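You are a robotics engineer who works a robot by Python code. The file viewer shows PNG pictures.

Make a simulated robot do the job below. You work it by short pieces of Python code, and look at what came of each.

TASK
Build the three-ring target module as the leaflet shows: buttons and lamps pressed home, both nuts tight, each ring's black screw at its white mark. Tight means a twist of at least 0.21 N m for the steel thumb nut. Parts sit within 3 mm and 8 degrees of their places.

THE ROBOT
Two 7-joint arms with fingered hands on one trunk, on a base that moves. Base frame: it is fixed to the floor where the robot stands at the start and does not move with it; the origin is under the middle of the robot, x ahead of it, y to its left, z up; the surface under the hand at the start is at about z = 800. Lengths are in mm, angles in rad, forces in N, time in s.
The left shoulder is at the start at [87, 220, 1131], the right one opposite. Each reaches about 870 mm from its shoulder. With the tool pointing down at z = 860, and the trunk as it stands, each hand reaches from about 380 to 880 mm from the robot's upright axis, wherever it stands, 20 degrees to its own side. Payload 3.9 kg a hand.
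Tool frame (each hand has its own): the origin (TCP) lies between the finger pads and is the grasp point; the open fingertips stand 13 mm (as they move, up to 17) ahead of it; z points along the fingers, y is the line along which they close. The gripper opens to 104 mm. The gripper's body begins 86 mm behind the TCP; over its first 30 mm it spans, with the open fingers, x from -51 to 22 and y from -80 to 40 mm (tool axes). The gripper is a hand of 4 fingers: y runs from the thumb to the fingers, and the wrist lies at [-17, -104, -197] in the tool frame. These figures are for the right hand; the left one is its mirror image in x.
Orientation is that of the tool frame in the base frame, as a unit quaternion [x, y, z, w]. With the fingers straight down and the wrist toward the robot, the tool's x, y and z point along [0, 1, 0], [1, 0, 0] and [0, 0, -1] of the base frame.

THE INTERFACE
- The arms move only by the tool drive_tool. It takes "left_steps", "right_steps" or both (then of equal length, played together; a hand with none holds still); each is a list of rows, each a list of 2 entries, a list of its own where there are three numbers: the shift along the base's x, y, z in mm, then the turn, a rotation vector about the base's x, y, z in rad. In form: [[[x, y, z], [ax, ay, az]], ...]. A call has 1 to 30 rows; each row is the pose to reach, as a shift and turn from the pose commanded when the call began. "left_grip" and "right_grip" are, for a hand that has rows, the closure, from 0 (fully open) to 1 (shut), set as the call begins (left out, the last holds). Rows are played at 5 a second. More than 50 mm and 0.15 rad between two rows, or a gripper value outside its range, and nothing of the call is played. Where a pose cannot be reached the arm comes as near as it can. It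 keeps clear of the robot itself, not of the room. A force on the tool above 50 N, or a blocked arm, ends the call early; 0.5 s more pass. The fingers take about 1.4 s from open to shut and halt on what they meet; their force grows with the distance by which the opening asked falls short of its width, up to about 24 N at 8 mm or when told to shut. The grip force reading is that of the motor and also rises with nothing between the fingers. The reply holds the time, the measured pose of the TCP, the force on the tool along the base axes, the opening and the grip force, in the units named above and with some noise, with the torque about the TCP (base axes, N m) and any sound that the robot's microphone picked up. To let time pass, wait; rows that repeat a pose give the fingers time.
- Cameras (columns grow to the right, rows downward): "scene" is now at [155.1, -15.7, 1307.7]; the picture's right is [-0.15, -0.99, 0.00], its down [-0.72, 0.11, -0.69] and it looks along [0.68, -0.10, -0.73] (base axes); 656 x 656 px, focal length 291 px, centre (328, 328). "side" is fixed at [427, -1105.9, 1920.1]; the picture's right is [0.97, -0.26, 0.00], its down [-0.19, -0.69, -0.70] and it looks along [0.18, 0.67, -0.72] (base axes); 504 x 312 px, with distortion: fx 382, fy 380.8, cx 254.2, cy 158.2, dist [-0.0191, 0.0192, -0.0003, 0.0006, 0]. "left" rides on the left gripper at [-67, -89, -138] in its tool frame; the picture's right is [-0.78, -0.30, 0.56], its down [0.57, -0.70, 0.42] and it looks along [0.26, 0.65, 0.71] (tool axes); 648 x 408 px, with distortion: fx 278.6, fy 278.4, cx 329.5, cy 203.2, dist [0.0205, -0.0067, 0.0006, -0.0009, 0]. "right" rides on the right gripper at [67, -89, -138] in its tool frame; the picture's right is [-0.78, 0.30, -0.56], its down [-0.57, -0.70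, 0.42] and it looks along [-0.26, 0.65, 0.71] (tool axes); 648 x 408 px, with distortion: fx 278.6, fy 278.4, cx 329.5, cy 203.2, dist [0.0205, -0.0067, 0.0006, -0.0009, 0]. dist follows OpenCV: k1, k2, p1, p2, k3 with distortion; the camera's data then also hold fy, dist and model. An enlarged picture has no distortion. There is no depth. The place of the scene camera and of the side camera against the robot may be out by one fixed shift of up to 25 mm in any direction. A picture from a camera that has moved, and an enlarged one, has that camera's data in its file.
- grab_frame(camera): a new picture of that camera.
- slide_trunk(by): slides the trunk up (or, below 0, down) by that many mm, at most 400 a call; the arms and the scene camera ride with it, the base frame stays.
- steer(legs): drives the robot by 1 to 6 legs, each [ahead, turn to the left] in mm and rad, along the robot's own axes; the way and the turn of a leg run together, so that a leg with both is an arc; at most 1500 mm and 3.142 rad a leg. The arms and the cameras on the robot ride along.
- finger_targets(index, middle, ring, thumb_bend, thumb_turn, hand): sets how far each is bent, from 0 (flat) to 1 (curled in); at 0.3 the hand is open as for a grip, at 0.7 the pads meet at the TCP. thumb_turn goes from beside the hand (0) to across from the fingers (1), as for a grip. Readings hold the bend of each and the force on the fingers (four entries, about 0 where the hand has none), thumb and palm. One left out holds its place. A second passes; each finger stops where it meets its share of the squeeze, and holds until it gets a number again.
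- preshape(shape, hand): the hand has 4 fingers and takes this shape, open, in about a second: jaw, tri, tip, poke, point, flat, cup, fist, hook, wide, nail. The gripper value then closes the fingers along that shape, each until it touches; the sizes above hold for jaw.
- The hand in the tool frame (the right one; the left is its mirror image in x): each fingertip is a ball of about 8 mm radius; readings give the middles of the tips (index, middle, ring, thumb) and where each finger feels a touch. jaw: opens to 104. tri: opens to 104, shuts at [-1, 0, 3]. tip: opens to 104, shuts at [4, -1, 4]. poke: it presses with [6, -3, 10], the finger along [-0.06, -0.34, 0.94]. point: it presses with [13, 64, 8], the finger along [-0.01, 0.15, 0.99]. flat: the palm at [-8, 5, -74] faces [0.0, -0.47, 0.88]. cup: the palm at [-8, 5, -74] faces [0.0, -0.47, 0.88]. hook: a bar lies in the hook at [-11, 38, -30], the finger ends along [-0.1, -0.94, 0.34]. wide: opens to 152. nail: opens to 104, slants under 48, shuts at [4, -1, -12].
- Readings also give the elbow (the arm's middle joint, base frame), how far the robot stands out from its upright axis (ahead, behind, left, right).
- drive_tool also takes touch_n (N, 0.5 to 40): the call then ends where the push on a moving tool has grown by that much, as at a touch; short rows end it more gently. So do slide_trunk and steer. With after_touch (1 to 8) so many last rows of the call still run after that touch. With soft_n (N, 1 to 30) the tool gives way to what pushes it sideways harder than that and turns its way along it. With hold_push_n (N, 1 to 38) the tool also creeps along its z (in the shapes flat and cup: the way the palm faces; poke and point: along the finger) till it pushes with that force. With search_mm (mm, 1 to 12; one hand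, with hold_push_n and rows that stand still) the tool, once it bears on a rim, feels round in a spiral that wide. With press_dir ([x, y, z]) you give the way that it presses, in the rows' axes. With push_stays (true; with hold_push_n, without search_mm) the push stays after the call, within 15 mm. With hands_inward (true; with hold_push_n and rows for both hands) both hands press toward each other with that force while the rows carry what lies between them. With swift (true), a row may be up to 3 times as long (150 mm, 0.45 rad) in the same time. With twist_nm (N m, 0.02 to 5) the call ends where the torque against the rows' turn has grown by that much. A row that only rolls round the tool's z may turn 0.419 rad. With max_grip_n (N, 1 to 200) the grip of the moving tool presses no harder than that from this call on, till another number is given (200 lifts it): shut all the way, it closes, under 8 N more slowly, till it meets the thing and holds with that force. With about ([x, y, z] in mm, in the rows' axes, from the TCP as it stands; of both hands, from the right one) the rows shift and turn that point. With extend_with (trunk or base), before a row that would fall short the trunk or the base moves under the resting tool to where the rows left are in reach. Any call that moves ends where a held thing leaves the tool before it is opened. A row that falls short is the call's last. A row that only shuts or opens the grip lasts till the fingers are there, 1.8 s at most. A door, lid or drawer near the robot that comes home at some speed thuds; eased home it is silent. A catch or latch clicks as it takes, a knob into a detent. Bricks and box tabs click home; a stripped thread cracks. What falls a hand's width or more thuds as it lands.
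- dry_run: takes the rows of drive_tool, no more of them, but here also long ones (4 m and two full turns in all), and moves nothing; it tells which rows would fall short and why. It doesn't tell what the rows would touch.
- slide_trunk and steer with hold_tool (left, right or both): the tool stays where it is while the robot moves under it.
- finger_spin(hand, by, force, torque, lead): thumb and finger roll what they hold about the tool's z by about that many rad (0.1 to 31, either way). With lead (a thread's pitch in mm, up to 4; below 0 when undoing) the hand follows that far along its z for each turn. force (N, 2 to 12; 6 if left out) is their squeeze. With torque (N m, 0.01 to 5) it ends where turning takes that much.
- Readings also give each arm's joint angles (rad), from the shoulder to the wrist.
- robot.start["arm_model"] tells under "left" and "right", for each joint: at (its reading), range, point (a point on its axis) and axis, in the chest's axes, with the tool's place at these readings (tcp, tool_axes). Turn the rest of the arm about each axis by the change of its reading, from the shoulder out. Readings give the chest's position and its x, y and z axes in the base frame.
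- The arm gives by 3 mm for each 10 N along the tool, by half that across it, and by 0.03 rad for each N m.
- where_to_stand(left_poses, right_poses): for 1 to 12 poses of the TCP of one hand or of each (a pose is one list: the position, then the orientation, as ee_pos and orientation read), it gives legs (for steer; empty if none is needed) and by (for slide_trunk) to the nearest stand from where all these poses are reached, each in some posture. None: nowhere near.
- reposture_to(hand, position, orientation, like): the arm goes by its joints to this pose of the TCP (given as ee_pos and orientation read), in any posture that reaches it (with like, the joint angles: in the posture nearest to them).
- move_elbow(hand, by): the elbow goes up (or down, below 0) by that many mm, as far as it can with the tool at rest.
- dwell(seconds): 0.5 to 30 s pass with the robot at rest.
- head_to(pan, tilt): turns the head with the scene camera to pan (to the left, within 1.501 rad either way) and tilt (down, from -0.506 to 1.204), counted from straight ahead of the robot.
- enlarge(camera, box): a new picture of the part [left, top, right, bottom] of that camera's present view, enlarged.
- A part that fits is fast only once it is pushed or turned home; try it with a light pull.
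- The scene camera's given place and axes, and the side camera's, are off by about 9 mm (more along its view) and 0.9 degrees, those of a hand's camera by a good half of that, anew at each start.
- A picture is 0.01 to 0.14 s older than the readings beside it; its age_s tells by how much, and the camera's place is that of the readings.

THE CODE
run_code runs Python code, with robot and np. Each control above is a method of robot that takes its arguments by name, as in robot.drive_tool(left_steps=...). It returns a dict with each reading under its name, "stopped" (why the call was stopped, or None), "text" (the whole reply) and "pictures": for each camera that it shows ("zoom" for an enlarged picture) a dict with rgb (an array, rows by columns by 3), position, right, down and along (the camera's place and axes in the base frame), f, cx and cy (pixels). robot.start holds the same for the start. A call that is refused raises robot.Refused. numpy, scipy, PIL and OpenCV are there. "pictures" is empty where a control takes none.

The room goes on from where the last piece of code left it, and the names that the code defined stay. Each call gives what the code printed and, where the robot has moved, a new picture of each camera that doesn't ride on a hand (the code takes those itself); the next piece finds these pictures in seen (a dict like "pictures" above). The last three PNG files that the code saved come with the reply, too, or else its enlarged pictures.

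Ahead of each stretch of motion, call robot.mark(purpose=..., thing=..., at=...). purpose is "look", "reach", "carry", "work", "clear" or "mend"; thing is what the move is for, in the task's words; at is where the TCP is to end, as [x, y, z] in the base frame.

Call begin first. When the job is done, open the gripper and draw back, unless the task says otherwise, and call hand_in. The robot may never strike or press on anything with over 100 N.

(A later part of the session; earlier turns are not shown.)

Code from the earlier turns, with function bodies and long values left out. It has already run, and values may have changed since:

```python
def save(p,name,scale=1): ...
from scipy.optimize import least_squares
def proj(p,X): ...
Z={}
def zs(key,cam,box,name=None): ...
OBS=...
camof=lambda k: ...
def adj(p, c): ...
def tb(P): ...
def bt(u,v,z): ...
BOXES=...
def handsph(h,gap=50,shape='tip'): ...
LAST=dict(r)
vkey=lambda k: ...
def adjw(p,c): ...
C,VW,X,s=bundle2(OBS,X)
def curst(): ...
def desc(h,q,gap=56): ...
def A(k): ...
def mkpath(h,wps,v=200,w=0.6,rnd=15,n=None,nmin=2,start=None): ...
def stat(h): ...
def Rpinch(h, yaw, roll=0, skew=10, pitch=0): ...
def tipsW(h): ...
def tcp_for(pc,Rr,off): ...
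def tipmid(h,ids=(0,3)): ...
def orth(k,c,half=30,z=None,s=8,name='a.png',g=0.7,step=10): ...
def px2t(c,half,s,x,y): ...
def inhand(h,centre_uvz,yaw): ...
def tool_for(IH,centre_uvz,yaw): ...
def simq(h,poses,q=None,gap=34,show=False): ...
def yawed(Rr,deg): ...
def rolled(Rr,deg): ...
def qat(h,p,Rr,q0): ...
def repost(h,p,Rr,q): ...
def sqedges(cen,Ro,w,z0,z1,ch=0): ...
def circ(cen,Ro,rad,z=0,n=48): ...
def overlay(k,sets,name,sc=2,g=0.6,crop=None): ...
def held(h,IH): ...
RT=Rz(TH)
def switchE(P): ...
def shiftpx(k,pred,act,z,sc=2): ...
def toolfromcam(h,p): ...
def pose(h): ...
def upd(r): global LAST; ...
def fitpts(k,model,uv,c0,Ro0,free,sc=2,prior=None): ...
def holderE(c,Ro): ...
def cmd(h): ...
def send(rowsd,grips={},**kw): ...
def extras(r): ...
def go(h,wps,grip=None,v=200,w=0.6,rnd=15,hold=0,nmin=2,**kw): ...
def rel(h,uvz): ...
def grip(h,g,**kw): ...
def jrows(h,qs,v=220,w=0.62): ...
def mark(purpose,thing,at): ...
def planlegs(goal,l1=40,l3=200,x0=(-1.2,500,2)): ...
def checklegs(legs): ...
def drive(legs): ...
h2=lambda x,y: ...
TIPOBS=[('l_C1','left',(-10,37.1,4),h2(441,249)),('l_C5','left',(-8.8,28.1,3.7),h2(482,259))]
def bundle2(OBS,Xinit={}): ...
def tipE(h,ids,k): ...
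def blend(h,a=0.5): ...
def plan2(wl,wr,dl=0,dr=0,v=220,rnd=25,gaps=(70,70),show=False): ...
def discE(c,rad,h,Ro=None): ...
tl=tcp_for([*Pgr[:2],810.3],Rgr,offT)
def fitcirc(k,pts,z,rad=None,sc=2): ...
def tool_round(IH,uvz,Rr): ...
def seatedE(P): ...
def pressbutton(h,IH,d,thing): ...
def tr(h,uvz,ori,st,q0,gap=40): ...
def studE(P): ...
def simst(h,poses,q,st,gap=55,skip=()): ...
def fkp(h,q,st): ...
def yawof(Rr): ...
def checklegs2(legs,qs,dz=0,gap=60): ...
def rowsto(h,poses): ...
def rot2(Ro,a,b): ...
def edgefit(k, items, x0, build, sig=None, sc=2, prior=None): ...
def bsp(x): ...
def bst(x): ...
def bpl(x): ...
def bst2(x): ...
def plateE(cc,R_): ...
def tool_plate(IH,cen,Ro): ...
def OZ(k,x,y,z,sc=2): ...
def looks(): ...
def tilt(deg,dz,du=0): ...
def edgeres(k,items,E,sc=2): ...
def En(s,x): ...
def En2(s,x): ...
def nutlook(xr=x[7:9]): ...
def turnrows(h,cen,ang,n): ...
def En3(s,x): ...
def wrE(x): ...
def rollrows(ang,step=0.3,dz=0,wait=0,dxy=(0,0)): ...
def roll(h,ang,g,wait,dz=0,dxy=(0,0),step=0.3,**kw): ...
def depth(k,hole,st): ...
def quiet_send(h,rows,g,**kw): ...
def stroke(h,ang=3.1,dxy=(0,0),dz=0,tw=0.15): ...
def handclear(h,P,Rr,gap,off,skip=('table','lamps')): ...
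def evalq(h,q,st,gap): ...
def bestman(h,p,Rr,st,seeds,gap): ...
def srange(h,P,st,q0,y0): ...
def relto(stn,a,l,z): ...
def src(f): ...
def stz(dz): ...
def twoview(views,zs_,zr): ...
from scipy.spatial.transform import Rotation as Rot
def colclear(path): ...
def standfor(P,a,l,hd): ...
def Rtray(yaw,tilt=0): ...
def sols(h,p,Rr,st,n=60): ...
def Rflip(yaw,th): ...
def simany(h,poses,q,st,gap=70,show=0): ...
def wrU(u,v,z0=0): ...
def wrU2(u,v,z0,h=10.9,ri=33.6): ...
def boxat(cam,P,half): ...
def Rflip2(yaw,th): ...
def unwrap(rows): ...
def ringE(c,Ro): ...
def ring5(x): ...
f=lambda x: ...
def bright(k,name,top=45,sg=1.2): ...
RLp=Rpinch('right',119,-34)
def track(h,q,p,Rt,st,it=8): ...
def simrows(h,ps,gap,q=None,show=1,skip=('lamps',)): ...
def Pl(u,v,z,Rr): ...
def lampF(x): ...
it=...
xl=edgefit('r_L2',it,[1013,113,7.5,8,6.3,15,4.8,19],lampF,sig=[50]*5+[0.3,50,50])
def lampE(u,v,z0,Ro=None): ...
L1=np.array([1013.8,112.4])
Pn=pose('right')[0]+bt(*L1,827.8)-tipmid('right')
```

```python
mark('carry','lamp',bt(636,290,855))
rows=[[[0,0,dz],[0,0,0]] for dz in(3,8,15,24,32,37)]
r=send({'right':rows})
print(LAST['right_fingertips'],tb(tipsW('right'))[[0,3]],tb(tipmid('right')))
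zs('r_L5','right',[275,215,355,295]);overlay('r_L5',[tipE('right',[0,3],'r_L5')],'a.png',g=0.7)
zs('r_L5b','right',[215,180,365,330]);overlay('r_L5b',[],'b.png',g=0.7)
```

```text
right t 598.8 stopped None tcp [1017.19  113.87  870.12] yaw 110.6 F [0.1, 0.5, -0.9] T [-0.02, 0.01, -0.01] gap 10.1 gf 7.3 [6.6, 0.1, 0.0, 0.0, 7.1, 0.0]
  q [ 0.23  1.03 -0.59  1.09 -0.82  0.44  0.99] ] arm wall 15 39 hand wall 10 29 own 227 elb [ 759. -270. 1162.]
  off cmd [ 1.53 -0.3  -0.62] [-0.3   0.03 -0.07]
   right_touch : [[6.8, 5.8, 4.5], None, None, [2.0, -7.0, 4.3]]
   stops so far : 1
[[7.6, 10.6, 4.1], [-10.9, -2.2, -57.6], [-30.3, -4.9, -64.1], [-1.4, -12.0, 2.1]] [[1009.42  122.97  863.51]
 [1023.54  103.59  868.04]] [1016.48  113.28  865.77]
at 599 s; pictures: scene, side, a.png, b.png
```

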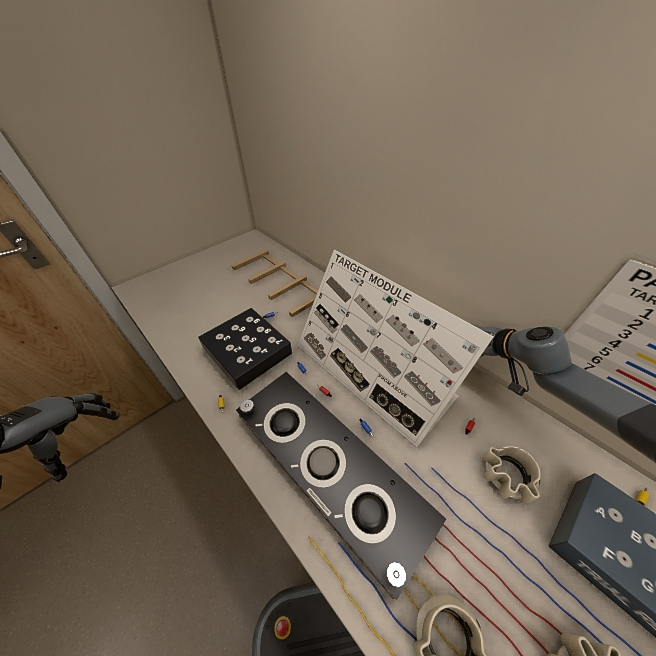

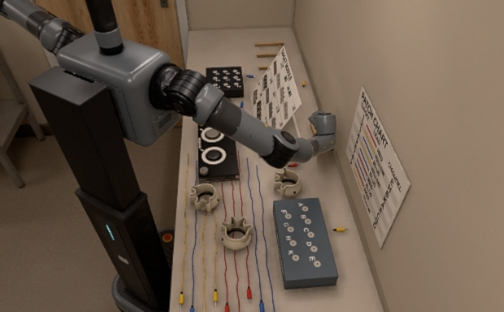

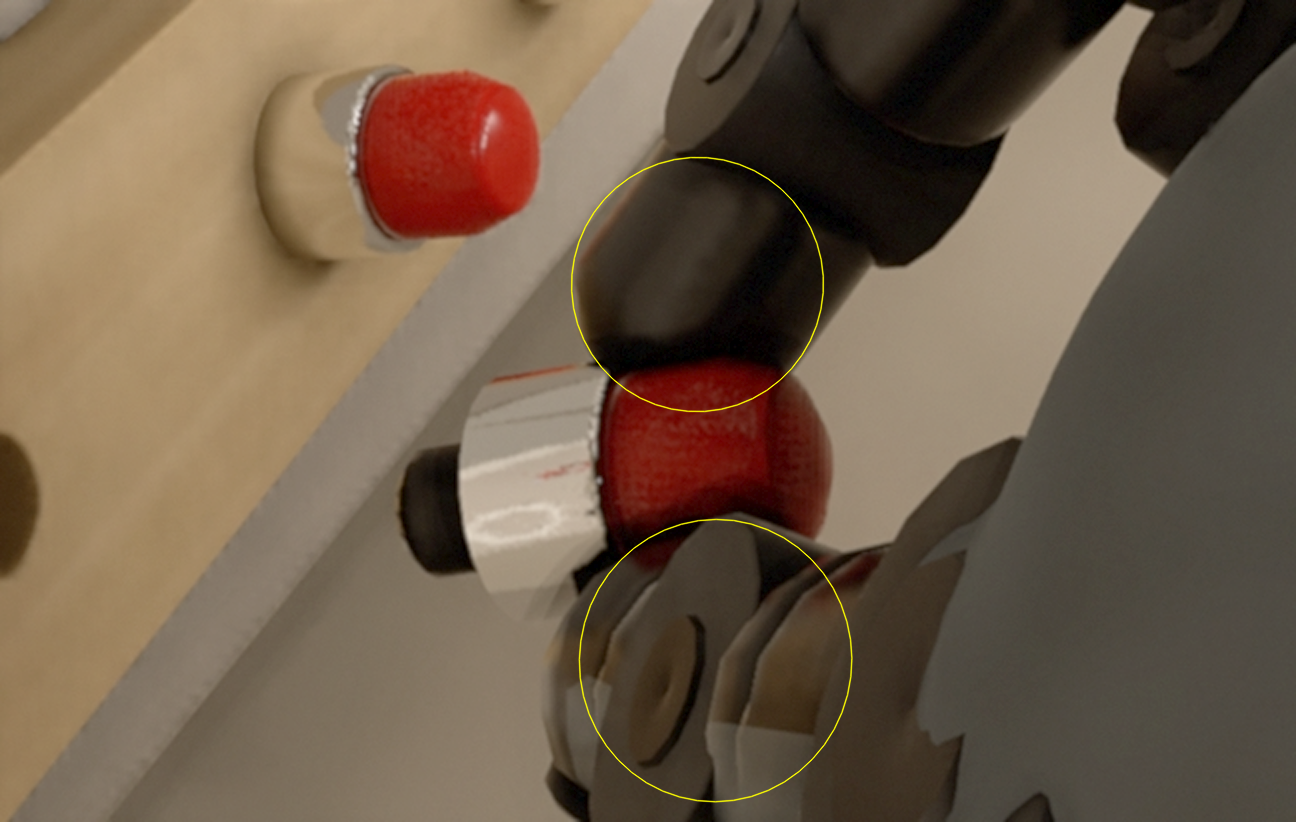

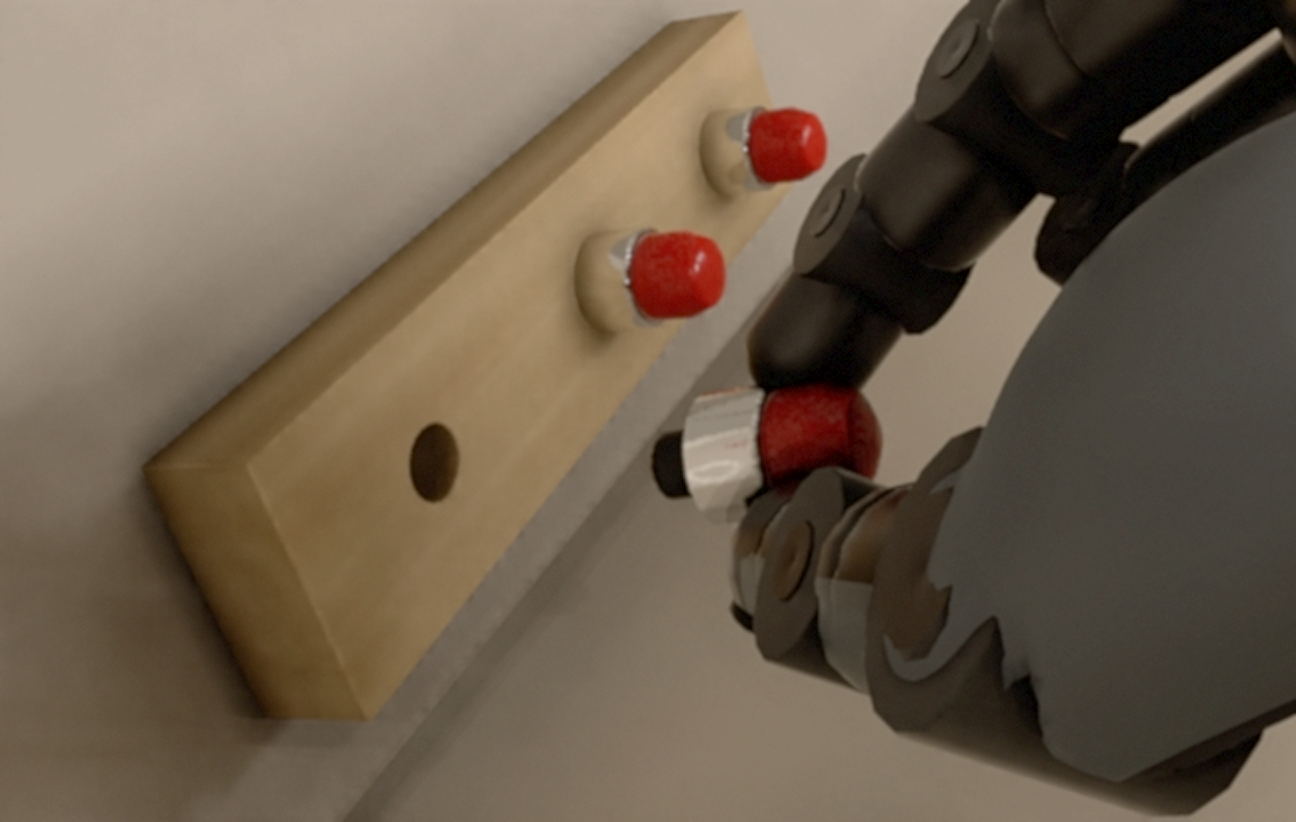

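```python
def lamp5(x,sr=4.0,sl=6.5):
    Ro=Rot.from_rotvec(bt(*np.radians([x[3],x[4],0]))).as_matrix()@RT
    E=lampE(x[0],x[1],x[2],Ro);c_=bt(*x[:3]);E['s']=circ(c_,Ro,x[5] if len(x)>5 else sr,-(x[6] if len(x)>6 else sl),64);return E
itA=[('b0',[(497,378),(472,410),(459,480),(470,560),(495,603),(525,622)]),('b1',[(610,375),(599,420),(597,480),(608,545)]),('d2',[(785,372),(768,400),(770,470),(790,520),(833,470),(820,405)]),('s',[(430,448),(408,468),(400,510),(412,555),(440,574)]),('d1',[(735,360)])]
tm=tb(tipmid('right'))
xl=edgefit('r_L5',itA,[tm[0],tm[1],tm[2]-11.5,0,0,4,6.5],lamp5,sig=[0.5,0.5,2,10,10,5,5]);print(xl,tm)
overlay('r_L5',[list(lamp5(xl).values())],'a.png',g=0.7)
print(OZ('r_L5b',434,462,815.5),OZ('r_L5b',704,271,833.8),OZ('r_L5b',812,145,833.8),OZ('r_L5b',146,469,800),OZ('r_L5b',268,717,800))
```

```text
rms px 3.06
[1015.62  108.86  855.26   -5.57   -3.16    3.87    6.23] [1016.48  113.28  865.77]
[1014.9   108.84  815.5 ] [1013.53  153.17  833.8 ] [1013.79  198.41  833.8 ] [998.17  84.23 800.  ] [1033.56   84.59  800.  ]
at 599 s; pictures: a.png
```

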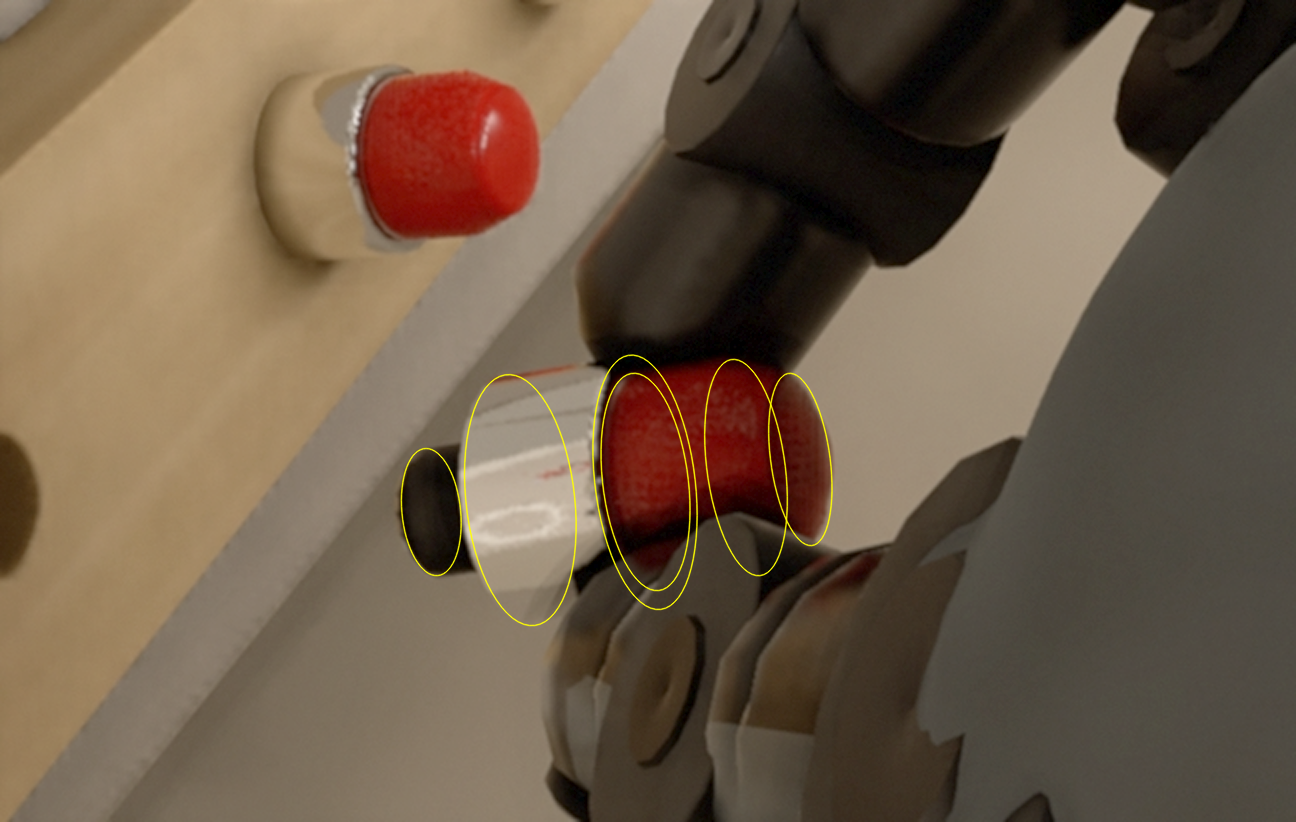

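```python
import time
zs('r_L6','right',[275,215,355,295])
overlay('r_L6',[list(lamp5(xl).values())],'a.png',g=0.7)
p=robot.grab_frame(camera='right')['pictures']['right'];save(p,'b.png')
p=robot.grab_frame(camera='scene')['pictures']['scene'];save(p,'c.png')
print(tipsW('right').round(1), [tb(t) for t in tipsW('right')])
print(LAST['right_fingertips'])
print(LAST.keys())
```

```text
[[1016.4  -31.6  863.5]
 [1002.   -53.4  923.7]
 [1015.1  -54.9  939.5]
 [1027.4  -52.9  868. ]] [array([1009.42,  122.97,  863.51]), array([998.46,  99.17, 923.73]), array([1011.72,   99.69,  939.54]), array([1023.54,  103.59,  868.04])]
[[7.6, 10.6, 4.1], [-10.9, -2.2, -57.6], [-30.3, -4.9, -64.1], [-1.4, -12.0, 2.1]]
dict_keys(['stopped', 'text', 't', 'left_ee_pos', 'left_orientation', 'left_ft_force', 'left_torque', 'left_finger_gap', 'left_finger_force', 'left_shape', 'left_bend', 'left_finger forces', 'left_fingertips', 'left_joint angles', 'left_elbow', 'right_ee_pos', 'right_orientation', 'right_ft_force', 'right_torque', 'right_finger_gap', 'right_finger_force', 'right_shape', 'right_bend', 'right_finger forces', 'right_fingertips', 'right_touch', 'right_joint angles', 'right_elbow', "right joints allow a turn about the tool's z of", 'trunk travel left (down, up)', 'robot x, y, heading', 'stands out', 'chest position', 'chest axes', 'head pan, tilt', 'stops so far'])
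at 599 s; pictures: a.png, b.png, c.png
```

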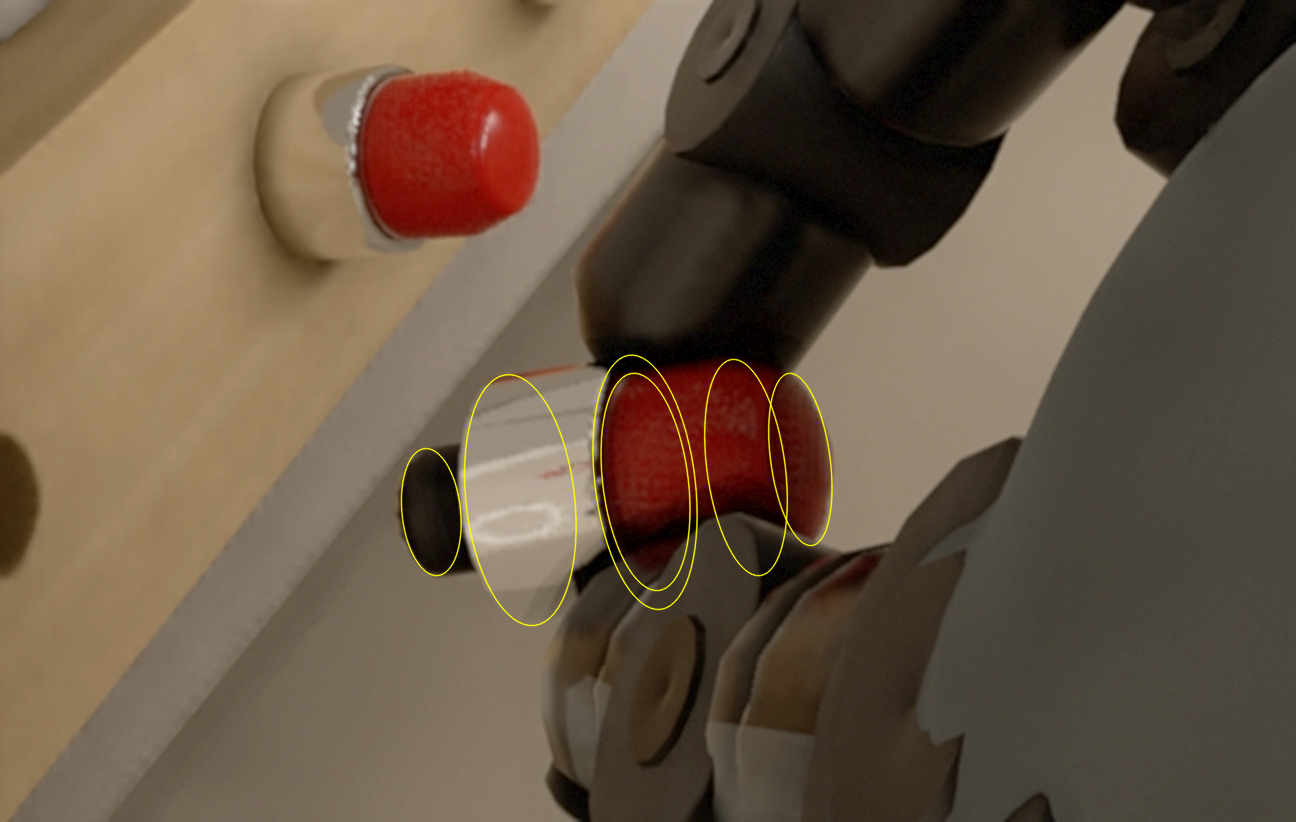

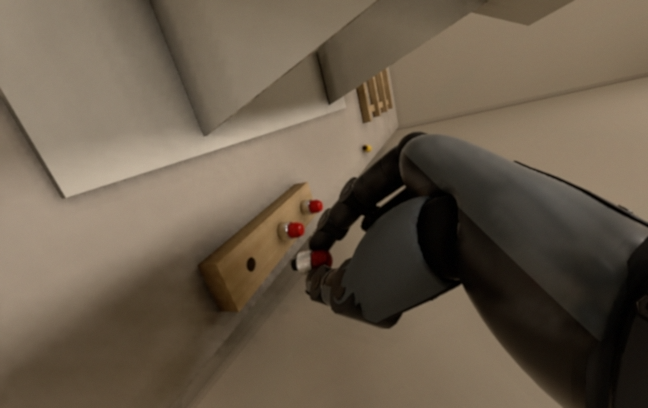

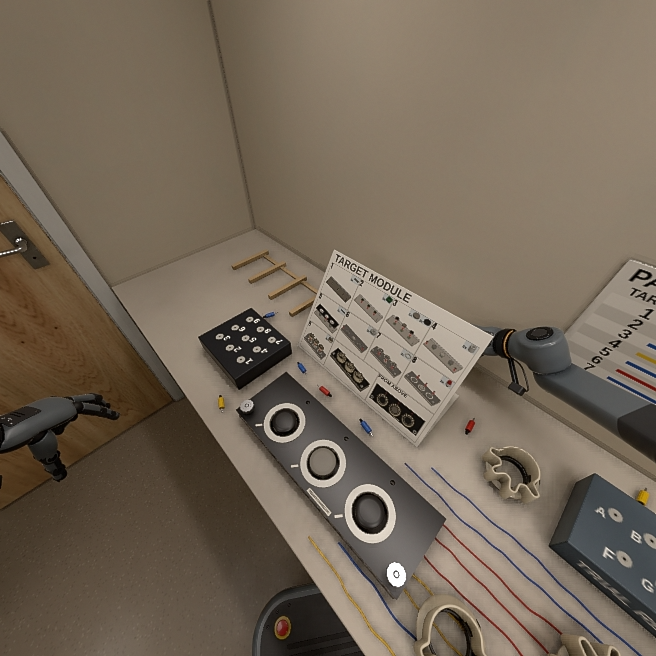

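```python
h='right'
q_=A('r_L6');print('cam',tb(np.array(q_['position'])), 'to lamp',tb(bt(*xl[:3])-np.array(q_['position'])))
def lampIH(x):
    Ro=Rot.from_rotvec(bt(*np.radians([x[3],x[4],0]))).as_matrix()@RT
    p,Rr=pose('right');return Rr.T@(bt(*x[:3])-p),Rr.T@Ro
IL=lampIH(xl);print(IL[0],IL[1][:,2])
def lampR(yaw,IL,roll=-34):
    Rr=Rpinch('right',yaw,roll);a=Rr@IL[1][:,2];ax=np.cross(a,[0,0,1.]);s=np.linalg.norm(ax)
    return Rot.from_rotvec(ax/s*np.arcsin(s)).as_matrix()@Rr
HL=np.array([[635.3,290.4],[635.7,165.3],[637,40.7]])
for i in range(3):
  for yaw in (100,119,135,150,165,180):
    Rr=lampR(yaw,IL);P=bt(*HL[i],839.5)
    p=P-Rr@IL[0]
    print(i,yaw,handclear(h,P,Rr,12,IL[0],skip=('table','lamps','plate')),'wrist',tb(p+Rr@np.array([-17,-104,-197.])).round(),'cam',tb(p+Rr@np.array([67,-89,-138.])).round())
print(list(BOXES.keys()) if isinstance(BOXES,dict) else BOXES)
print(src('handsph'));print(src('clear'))
```

```text
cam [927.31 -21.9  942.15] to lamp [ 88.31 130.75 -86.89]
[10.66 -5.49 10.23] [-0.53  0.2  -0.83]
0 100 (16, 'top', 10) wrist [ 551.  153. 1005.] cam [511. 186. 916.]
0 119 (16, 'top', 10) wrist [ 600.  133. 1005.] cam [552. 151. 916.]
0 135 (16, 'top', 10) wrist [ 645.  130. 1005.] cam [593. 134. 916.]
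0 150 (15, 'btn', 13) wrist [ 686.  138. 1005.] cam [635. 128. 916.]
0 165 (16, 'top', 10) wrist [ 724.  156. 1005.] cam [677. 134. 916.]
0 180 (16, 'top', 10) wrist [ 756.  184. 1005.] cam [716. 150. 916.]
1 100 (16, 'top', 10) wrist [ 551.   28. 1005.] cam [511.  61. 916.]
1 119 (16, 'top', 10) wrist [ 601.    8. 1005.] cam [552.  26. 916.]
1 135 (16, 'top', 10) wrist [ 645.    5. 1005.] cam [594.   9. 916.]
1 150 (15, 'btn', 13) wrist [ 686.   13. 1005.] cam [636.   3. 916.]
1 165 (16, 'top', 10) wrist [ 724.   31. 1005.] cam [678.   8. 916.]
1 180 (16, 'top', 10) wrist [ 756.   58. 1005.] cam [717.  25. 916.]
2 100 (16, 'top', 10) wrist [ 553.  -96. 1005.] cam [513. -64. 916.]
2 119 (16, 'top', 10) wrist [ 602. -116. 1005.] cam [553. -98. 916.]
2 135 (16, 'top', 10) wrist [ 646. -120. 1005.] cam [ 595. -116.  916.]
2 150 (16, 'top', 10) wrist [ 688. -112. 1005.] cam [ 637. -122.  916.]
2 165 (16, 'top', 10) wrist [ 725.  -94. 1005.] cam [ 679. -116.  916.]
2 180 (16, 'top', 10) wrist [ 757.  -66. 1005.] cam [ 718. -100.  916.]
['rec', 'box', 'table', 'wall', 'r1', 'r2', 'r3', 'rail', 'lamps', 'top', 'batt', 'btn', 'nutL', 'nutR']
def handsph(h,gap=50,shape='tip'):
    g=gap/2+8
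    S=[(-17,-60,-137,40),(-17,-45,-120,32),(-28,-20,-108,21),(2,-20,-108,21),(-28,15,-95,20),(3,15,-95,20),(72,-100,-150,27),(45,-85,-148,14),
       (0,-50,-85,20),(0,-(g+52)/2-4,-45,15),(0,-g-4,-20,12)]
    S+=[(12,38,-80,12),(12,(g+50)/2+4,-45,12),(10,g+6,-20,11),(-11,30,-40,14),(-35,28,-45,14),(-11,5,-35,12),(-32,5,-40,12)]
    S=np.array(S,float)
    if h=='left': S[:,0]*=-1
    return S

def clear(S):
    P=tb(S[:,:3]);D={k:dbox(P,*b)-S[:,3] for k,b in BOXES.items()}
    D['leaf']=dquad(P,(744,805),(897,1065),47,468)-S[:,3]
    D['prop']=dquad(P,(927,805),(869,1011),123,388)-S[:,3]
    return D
at 599 s; pictures: none, as the robot has not moved
```

```python
def PL_(u,v,z,Rr,IL_=None):
    IL_=IL if IL_ is None else IL_
    return bt(u,v,z)-Rr@IL_[0]
for i in range(3):
  for yaw in (119,140,160,180):
    Rr=lampR(yaw,IL);Rm=lampR((119+yaw)/2,IL)
    wps=[(Pl(1014,80,868,RLp),RLp),(Pl(1005,-10,895,RLp),RLp),(Pl(900,-75,935,RLp),RLp),(Pl(730,-70,925,Rm),Rm),(Pl(650,min(HL[i][1],60),900,Rr),Rr),(PL_(*HL[i],856,Rr),Rr)]
    rows,ps=mkpath(h,wps,260,0.8,25,start=cmd(h))
    q,m=simrows(h,ps,12,show=0)
    q2,e=track(h,q,*ps[-1],curst(),6)
    print(i,yaw,len(rows),q,'e%.1f'%e,m,desc(h,q)[22:])
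```

```text
0 119 18 [ 0.3   0.61 -1.09  1.73 -0.38 -0.65  0.5 ] e0.0 (np.float64(30.564840534338416), 'btn') rm btn 12 69 hand top 10 28 own 138 elb [ 694. -195. 1078.]
0 140 18 [ 0.69  0.88 -1.46  1.66 -0.56 -0.24  0.96] e0.0 (np.float64(28.975607348545708), 'btn') rm top 12 76 hand top 10 28 own 202 elb [ 776. -158. 1168.]
0 160 18 [ 0.45  0.75 -0.97  1.43 -1.21  0.46  1.18] e0.0 (np.float64(27.575285936146287), 'leaf') rm leaf 12 28 hand btn 13 29 own 180 elb [ 740. -178. 1119.]
0 180 19 [ 0.51  0.63 -0.88  1.21 -1.15  0.88  0.86] e0.0 (np.float64(-4.448413380924592), 'leaf') rm leaf 12 -4 hand btn 13 29 own 163 elb [ 729. -146. 1112.]
1 119 16 [-0.05  0.86 -0.99  2.02 -0.6  -0.57  0.59] e0.0 (np.float64(30.628818449532332), 'wall') rm nutR 12 66 hand top 10 28 own 105 elb [ 687. -315. 1106.]
1 140 16 [ 0.25  1.13 -1.2   1.93 -0.84 -0.18  0.99] e0.0 (np.float64(29.16186663826248), 'btn') rm top 12 77 hand top 10 28 own 168 elb [ 761. -285. 1174.]
1 160 16 [ 0.09  1.   -0.83  1.76 -1.15  0.43  1.02] e0.0 (np.float64(29.158213038501437), 'btn') rm leaf 12 51 hand btn 13 29 own 219 elb [ 733. -297. 1142.]
1 180 16 [ 0.18  0.92 -0.78  1.6  -1.12  0.84  0.81] e0.0 (np.float64(2.2964484748438423), 'leaf') rm leaf 12 2 hand btn 13 29 own 210 elb [ 736. -266. 1130.]
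2 119 14 [-0.64  0.92 -0.61  2.13 -0.97 -0.25  0.72] e0.0 (np.float64(30.6324645157556), 'wall') rm r1 12 49 hand top 10 28 own 88 elb [ 608. -430. 1161.]
2 140 14 [-0.57  1.05 -0.53  2.06 -1.    0.14  0.74] e0.0 (np.float64(29.788431767717633), 'btn') rm r1 12 86 hand top 10 28 own 141 elb [ 649. -423. 1180.]
2 160 14 [-0.44  1.11 -0.51  1.95 -1.    0.51  0.67] e0.0 (np.float64(29.784582803861532), 'btn') rm r3 12 55 hand btn 13 29 own 188 elb [ 679. -402. 1182.]
2 180 15 [-0.24  1.13 -0.57  1.82 -1.02  0.85  0.59] e0.0 (np.float64(30.625389466039564), 'wall') rm r3 12 50 hand btn 13 29 own 196 elb [ 710. -369. 1175.]
at 599 s; pictures: none, as the robot has not moved
```

```python
sc=np.array(p['position']);print('scene',tb(sc))
tl=np.array(LAST['right_fingertips'])
for i in range(3):
  for yaw in (119,130,140,150,160,170):
    Rr=lampR(yaw,IL);P=PL_(*HL[i],850,Rr);T=bt(*HL[i],846)
    H=np.vstack([handsph(h,12),np.c_[tl,[8.5]*4],[[-17,-104,-197,46]]]);C=H[:,:3]@Rr.T+P
    d=(sc-T)/np.linalg.norm(sc-T);e=C-T;dist=np.linalg.norm(e-np.outer(e@d,d),axis=1)-H[:,3]
    o=np.argsort(dist)[:3];print(i,yaw,[(int(j),round(dist[j])) for j in o])
```

```text
Traceback (most recent call last):
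  File "code291", line 1, in <module>
    sc=np.array(p['position']);print('scene',tb(sc))
                ~^^^^^^^^^^^^
IndexError: only integers, slices (`:`), ellipsis (`...`), numpy.newaxis (`None`) and integer or boolean arrays are valid indices
at 599 s; pictures: none, as the robot has not moved
```

```python
pg=robot.grab_frame(camera='scene')['pictures']['scene']
scp=np.array(pg['position']);print('scene',tb(scp))
tl=np.array(LAST['right_fingertips'])
for i in range(3):
  for yaw in (119,130,140,150,160,170):
    Rr=lampR(yaw,IL);P=PL_(*HL[i],850,Rr);T=bt(*HL[i],846)
    H=np.vstack([handsph(h,12),np.c_[tl,[8.5]*4],[[-17,-104,-197,46]]]);C=H[:,:3]@Rr.T+P
    d=(scp-T)/np.linalg.norm(scp-T);e=C-T;dist=np.linalg.norm(e-np.outer(e@d,d),axis=1)-H[:,3]
    o=np.argsort(dist)[:3];print(i,yaw,[(int(j),round(dist[j])) for j in o])
```

```text
scene [ 403.35   -4.47 1498.8 ]
0 119 [(3, -15), (1, -1), (10, 0)]
0 130 [(3, -7), (5, 1), (10, 4)]
0 140 [(5, -8), (3, 4), (10, 6)]
0 150 [(5, -14), (21, 7), (18, 7)]
0 160 [(5, -10), (13, 6), (18, 6)]
0 170 [(5, -2), (11, -1), (13, 2)]
1 119 [(5, -5), (19, 3), (3, 4)]
1 130 [(5, -12), (4, 5), (16, 5)]
1 140 [(5, -13), (16, 5), (4, 5)]
1 150 [(5, -7), (13, 5), (16, 5)]
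1 160 [(5, 0), (13, 2), (18, 4)]
1 170 [(13, 0), (14, 2), (18, 3)]
2 119 [(5, -6), (4, -1), (16, 1)]
2 130 [(5, -1), (16, 2), (4, 2)]
2 140 [(16, 2), (14, 3), (13, 3)]
2 150 [(14, -1), (13, 1), (16, 3)]
2 160 [(14, -6), (13, 1), (18, 2)]
2 170 [(14, -10), (13, 1), (18, 1)]
at 599 s; pictures: none, as the robot has not moved
```

```python
pl=robot.grab_frame(camera='left')['pictures']['left'];save(pl,'a.png')
print(tb(np.array(pl['position'])))
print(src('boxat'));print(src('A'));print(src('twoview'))
for i in range(3): print(boxat('left',bt(*HL[i],845),30))
zs('l_H0','left',boxat('left',bt(*HL[0],845),40),'b.png');
```

```text
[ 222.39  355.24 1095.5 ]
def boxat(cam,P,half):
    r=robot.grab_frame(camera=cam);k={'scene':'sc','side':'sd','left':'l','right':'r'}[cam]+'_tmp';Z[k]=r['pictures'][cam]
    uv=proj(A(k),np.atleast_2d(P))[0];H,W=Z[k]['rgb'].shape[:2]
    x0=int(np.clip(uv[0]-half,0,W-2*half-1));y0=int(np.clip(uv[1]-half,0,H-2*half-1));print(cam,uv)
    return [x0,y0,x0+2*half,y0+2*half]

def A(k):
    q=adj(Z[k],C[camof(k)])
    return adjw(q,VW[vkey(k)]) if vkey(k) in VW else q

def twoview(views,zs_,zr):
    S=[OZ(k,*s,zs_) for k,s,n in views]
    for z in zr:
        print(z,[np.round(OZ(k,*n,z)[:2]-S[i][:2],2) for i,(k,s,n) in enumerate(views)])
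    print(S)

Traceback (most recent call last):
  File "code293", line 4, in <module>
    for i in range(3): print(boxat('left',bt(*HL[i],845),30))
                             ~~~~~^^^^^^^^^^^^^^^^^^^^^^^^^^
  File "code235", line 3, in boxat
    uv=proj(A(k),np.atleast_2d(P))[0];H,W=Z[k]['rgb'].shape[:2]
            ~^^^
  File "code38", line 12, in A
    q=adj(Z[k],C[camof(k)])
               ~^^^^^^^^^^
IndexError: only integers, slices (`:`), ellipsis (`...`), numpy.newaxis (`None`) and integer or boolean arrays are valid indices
at 599 s; pictures: a.png
```

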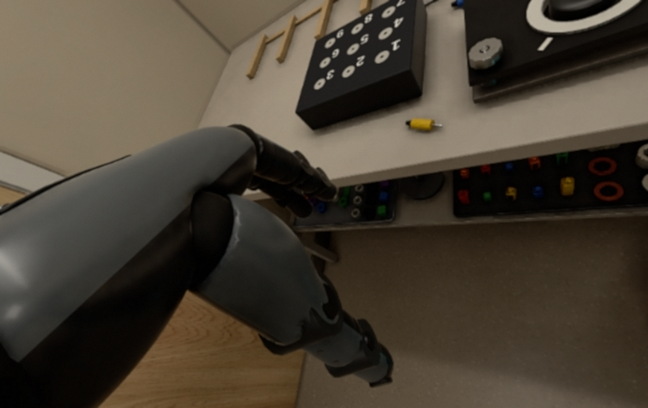

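```python
import linecache,re,gc
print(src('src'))
keys=[k for k in linecache.cache if str(k).startswith('code')]
print(len(keys))
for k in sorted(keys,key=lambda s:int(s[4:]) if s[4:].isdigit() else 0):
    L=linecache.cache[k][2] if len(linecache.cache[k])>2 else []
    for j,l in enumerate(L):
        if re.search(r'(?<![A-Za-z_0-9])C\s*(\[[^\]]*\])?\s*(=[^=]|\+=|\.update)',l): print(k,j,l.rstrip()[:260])
for o in gc.get_objects():
    try:
        if isinstance(o,dict) and set(o.keys())>= {'scene','left','right'} and len(o)<=6: print({k:(v if not isinstance(v,dict) else '..') for k,v in o.items()})
    except Exception as e: pass
```

```text
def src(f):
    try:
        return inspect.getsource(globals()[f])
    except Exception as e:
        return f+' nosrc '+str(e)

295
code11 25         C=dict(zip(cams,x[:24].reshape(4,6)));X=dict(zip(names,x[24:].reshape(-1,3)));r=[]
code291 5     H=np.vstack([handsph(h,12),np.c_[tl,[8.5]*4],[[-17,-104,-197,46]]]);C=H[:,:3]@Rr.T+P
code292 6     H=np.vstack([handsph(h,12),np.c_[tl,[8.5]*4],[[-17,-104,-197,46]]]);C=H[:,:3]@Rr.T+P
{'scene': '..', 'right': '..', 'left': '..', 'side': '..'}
at 599 s; pictures: none, as the robot has not moved
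```

```python
print(list(X.keys()))
Cn={}
for c_ in ['scene','side','left','right']:
    ks=[k for k in OBS if camof(k)==c_ and (c_=='side' or vkey(k) in VW)]
    print(c_,'dropped',[k for k in OBS if camof(k)==c_ and k not in ks])
    def f_(x,det=False):
        r=[];dd={}
        for k in ks:
            q=adj(Z[k],x)
            if vkey(k) in VW: q=adjw(q,VW[vkey(k)])
            ns=[n for n in OBS[k] if n in X]
            if ns:
                e=((proj(q,[X[n] for n in ns])-np.array([OBS[k][n] for n in ns]))/1.3).ravel();r.append(e);dd[k]=round(float(np.abs(e).max()),1)
        s_=(3,0.005) if c_ in('left','right') else (14,0.009)
        r+=[x[:3]/s_[0],x[3:]/s_[1]]
        return dd if det else np.concatenate(r)
    s_=least_squares(f_,np.zeros(6),loss='soft_l1',x_scale='jac');Cn[c_]=s_.x
    print(c_,s_.x[:3],np.degrees(s_.x[3:]),f_(s_.x,True))
C=Cn;CSAVE={k:v.copy() for k,v in Cn.items()}
q_2=A('r_L6');print(tb(np.array(q_2['position'])),'before',tb(np.array(q_['position'])));print(np.array(q_2['along'])-np.array(q_['along']),np.array(q_2['right'])-np.array(q_['right']))
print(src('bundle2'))
```

```text
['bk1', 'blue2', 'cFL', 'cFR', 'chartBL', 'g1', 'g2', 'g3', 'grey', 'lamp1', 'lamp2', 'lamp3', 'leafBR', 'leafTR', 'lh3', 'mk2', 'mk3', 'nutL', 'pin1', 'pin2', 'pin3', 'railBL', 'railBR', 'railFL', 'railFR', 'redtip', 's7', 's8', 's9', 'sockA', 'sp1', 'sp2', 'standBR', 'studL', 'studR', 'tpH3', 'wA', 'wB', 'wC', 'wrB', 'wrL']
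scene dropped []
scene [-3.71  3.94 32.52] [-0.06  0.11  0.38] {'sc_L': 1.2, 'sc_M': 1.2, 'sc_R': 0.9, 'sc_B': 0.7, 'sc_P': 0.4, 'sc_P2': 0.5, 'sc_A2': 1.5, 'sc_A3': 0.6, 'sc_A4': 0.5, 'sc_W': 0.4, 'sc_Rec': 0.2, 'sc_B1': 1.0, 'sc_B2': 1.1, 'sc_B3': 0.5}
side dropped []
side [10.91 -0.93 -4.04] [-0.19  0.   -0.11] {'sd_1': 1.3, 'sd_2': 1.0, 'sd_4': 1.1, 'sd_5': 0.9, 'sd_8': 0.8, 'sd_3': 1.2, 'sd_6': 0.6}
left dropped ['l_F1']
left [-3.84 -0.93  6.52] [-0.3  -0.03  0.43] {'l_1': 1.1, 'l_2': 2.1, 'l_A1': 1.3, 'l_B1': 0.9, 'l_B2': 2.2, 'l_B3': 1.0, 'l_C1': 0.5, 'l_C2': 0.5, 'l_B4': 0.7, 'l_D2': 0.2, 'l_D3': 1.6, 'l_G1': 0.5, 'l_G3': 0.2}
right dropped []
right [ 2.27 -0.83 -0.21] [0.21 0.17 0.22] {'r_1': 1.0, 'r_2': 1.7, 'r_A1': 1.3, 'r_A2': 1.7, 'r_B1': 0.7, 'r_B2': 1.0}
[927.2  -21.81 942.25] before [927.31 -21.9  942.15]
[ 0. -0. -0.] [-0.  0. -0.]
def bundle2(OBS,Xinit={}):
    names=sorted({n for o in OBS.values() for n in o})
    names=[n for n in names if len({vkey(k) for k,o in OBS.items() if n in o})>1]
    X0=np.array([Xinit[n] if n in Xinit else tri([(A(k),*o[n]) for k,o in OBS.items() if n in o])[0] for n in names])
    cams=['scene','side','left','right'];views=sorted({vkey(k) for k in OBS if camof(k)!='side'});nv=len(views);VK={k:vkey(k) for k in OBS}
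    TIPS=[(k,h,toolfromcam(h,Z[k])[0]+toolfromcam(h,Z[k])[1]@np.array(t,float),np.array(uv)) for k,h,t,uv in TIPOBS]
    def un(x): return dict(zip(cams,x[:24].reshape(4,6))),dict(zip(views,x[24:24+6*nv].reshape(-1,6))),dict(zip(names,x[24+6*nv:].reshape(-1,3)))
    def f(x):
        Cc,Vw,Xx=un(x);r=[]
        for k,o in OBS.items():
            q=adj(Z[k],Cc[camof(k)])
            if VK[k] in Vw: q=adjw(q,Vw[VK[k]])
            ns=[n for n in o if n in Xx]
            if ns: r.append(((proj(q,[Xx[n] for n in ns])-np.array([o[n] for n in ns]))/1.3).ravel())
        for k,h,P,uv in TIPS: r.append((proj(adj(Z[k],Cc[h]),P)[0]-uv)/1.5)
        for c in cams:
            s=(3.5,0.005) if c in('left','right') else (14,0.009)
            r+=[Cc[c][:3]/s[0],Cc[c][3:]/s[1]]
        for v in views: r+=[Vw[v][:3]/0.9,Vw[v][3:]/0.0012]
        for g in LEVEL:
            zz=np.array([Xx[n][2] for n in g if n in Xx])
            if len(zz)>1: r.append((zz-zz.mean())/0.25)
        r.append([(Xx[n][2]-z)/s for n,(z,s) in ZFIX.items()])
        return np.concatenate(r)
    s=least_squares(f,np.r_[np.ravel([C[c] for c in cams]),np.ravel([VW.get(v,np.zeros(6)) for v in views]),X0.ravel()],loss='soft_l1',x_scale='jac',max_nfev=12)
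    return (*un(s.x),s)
at 599 s; pictures: none, as the robot has not moved
```

```python
for c_ in ['left','right']:
    ks=[k for k in OBS if camof(k)==c_ and vkey(k) in VW]
    TIPS_=[(k,toolfromcam(h_,Z[k])[0]+toolfromcam(h_,Z[k])[1]@np.array(t,float),np.array(uv)) for k,h_,t,uv in TIPOBS if h_==c_]
    def f_(x):
        r=[]
        for k in ks:
            q=adjw(adj(Z[k],x),VW[vkey(k)]);ns=[n for n in OBS[k] if n in X]
            if ns: r.append(((proj(q,[X[n] for n in ns])-np.array([OBS[k][n] for n in ns]))/1.3).ravel())
        for k,P_,uv in TIPS_: r.append((proj(adj(Z[k],x),P_)[0]-uv)/1.5)
        r+=[x[:3]/3.5,x[3:]/0.005];return np.concatenate(r)
    s_=least_squares(f_,C[c_],loss='soft_l1',x_scale='jac');C[c_]=s_.x;print(c_,len(TIPS_),s_.x[:3],np.degrees(s_.x[3:]))
CSAVE={k:v.copy() for k,v in C.items()}
q_2=A('r_L6');print(tb(np.array(q_2['position'])),'before',tb(np.array(q_['position'])));print(1000*(np.array(q_2['along'])-np.array(q_['along'])))
import collections
# check that my last scripts overwrote no other global that helpers use
used=set()
for nm,v in list(globals().items()):
    if callable(v) and hasattr(v,'__code__') and v.__code__.co_filename.startswith('code'):
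        st_=[v.__code__]
        while st_:
            co=st_.pop();st_+=[c for c in co.co_consts if hasattr(c,'co_names')]
            import dis
            for ins in dis.get_instructions(co):
                if ins.opname=='LOAD_GLOBAL': used.add(ins.argval)
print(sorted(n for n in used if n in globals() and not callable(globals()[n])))
```

```text
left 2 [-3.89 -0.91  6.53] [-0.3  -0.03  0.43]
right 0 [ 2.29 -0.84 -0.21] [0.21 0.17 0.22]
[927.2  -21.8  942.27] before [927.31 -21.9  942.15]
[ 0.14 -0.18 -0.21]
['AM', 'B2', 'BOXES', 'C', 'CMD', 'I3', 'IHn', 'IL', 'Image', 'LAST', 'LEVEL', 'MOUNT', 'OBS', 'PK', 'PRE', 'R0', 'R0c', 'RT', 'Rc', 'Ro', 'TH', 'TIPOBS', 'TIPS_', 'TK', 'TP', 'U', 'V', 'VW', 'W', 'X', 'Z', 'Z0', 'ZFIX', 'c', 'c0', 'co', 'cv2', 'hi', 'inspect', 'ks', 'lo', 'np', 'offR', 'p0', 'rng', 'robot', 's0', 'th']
at 599 s; pictures: none, as the robot has not moved
```

```python
def _chk():
    out=collections.defaultdict(list)
    for nm,v in list(globals().items()):
        if callable(v) and hasattr(v,'__code__') and v.__code__.co_filename.startswith('code'):
            st_=[v.__code__]
            while st_:
                k_=st_.pop();st_+=[c for c in k_.co_consts if hasattr(c,'co_names')]
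                for ins in dis.get_instructions(k_):
                    if ins.opname=='LOAD_GLOBAL' and ins.argval in('co','c','c0','hi','lo','W','th','s0','p0','Ro','Rc','R0c','PK','PRE','TK','rng','ks'): out[ins.argval].append(nm)
    return {k:sorted(set(v)) for k,v in out.items()}
print(_chk())
Z['l_tmp']=pl
for i in range(3): print(proj(A('l_tmp'),np.atleast_2d(bt(*HL[i],845))))
```

```text
{'W': ['bt', 'orthoT'], 'PRE': ['kin'], 'PK': ['kin'], 's0': ['f'], 'TK': ['holderE'], 'lo': ['simst'], 'hi': ['simst'], 'Ro': ['bsp'], 'c': ['bsp'], 'th': ['tilt'], 'p0': ['tilt'], 'R0c': ['tilt'], 'co': ['En2', 'En3'], 'c0': ['stz'], 'Rc': ['stz'], 'rng': ['sols'], 'ks': ['f_']}
[[568.83 -47.3 ]]
[[ 746.43 -127.57]]
[[622.37  11.87]]
at 599 s; pictures: none, as the robot has not moved
```

```python
h='right'
los=bt(*xl[:3])-np.array(A('r_L6')['position']);los/=np.linalg.norm(los)
xl2=xl.copy();xl2[:3]+=tb(los*2.0)
IL=lampIH(xl2)
RL1=lampR(140,IL);Rm=lampR(128,IL)
tg=PL_(*HL[2],854,RL1)
wps=[(Pl(1013,80,870,RLp),RLp),(Pl(1005,-10,895,RLp),RLp),(Pl(900,-75,935,RLp),RLp),(Pl(730,-70,925,Rm),Rm),(PL_(645,30,876,RL1),RL1),(tg,RL1)]
rows,ps=mkpath(h,wps,200,0.8,25,start=cmd(h));print(len(rows))
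q,m=simrows(h,ps,12,show=2);print(m)
d=robot.dry_run(right_steps=rows);print(d['text'][:300])
if m[0]>20 and 'short' not in d['text'][:300].replace('no row would fall short',''):
    pass
```

```text
17
[ 0.17  1.05 -0.56  1.13 -0.8   0.44  0.97] e0 [1015.   99.  873.] wall 33 31 own 231 elb [ 755. -284. 1164.]
[-0.07  1.15 -0.39  1.28 -0.73  0.47  0.9 ] e0 [1010.   32.  889.] wall 33 36 own 246 elb [ 738. -338. 1183.]
[-0.39  1.22 -0.17  1.5  -0.67  0.45  0.85] e0 [978. -25. 911.] wall 33 68 own 253 elb [ 709. -394. 1213.]
[-0.76  1.21  0.07  1.77 -0.67  0.39  0.82] e0 [916. -63. 933.] r3 29 71 own 247 elb [ 665. -442. 1245.]
[-0.95  1.1   0.15  1.96 -0.71  0.38  0.75] e0 [844. -72. 937.] r3 26 71 own 229 elb [ 620. -467. 1252.]
[-1.06  0.99  0.11  2.09 -0.78  0.39  0.66] e0 [767. -69. 932.] r3 26 66 own 209 elb [ 578. -480. 1250.]
[-1.01  0.98 -0.05  2.15 -0.86  0.34  0.63] e0 [706. -38. 919.] r3 26 67 own 180 elb [ 580. -476. 1237.]
[-0.75  1.07 -0.34  2.13 -0.95  0.21  0.71] e0 [659.  17. 896.] top 26 58 own 156 elb [ 629. -447. 1207.]
[-0.58  1.04 -0.52  2.06 -1.01  0.15  0.74] e0 [638.  43. 870.] btn 29 29 own 142 elb [ 645. -424. 1179.]
(np.float64(28.65416508168979), 'btn')
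every row is in reach
right fingertips at the last pose, as now bent (base frame): [[627.0, -48.0, 865.0], [626.0, -78.0, 923.0], [640.0, -76.0, 938.0], [645.0, -64.0, 866.0]]
at 599 s; pictures: scene, side
```

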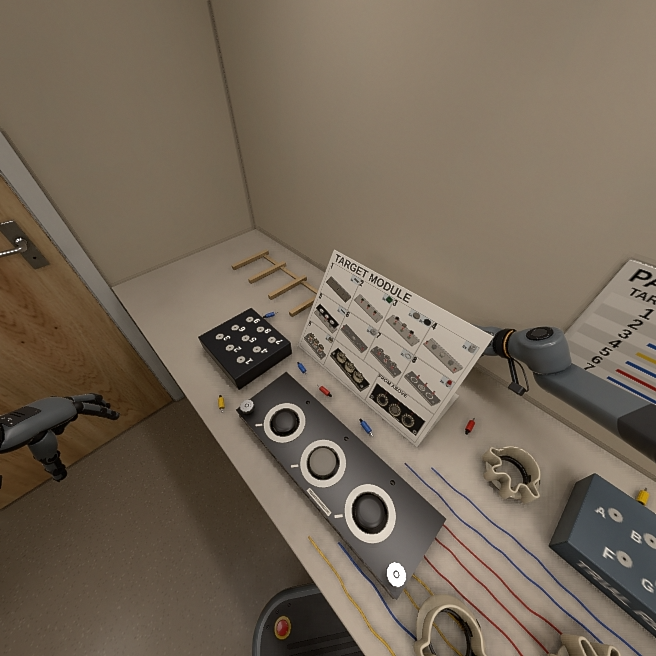

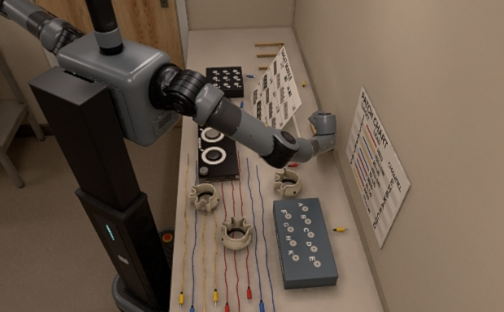

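```python
for i in range(3): zs('sc_LH%d'%i,'scene',boxat('scene',bt(*HL[i],840),30))
bx2=boxat('scene',bt(*HL[2],840),30)
mark('carry','lamp',tg)
r=send({h:rows})
zs('r_L7','right',[265,205,365,305]);zs('sc_L7','scene',bx2)
def lampnow(IL_=None):
    c_,Ro_=held('right',IL if IL_ is None else IL_);rv=np.degrees(tb(Rot.from_matrix(Ro_@RT.T).as_rotvec()));a=tb(Ro_[:,2])
    return np.r_[tb(c_),np.degrees(-np.arcsin(a[1])),np.degrees(np.arcsin(a[0])),3.87,6.23]
xn=lampnow();print(xn,tb(tipmid(h)))
overlay('r_L7',[list(lamp5(xn).values()),[circ(bt(*HL[2],839.5),RT,5,0,48)]],'a.png',g=0.5)
overlay('sc_L7',[],'b.png',g=0.6);overlay('sc_LH2',[],'c.png',g=0.6);
```

```text
scene [312.14 401.75]
scene [350.89 437.79]
scene [397.81 480.85]
scene [397.81 480.85]
right t 602.7 stopped None tcp [638.98  43.51 869.94] yaw 131.2 F [0.3, -0.5, -0.1] T [-0.02, 0.01, 0.03] gap 10.3 gf 8.0 [6.9, 0.1, 0.1, 0.0, 7.2, 0.0]
  q [-0.59  1.04 -0.5   2.06 -1.07  0.16  0.79] rm r3 12 87 hand top 10 26 own 140 elb [ 644. -425. 1177.]
  off cmd [ 1.33  0.41 -0.1 ] [-0.21 -0.38 -0.33]
   right_touch : [[7.4, 5.8, 4.4], None, None, [3.4, -6.6, 3.9]]
   stops so far : 1
[638.43  41.07 853.9   -0.15  -0.4    3.87   6.23] [638.36  42.87 864.92]
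at 603 s; pictures: scene, side, a.png, b.png, c.png
```

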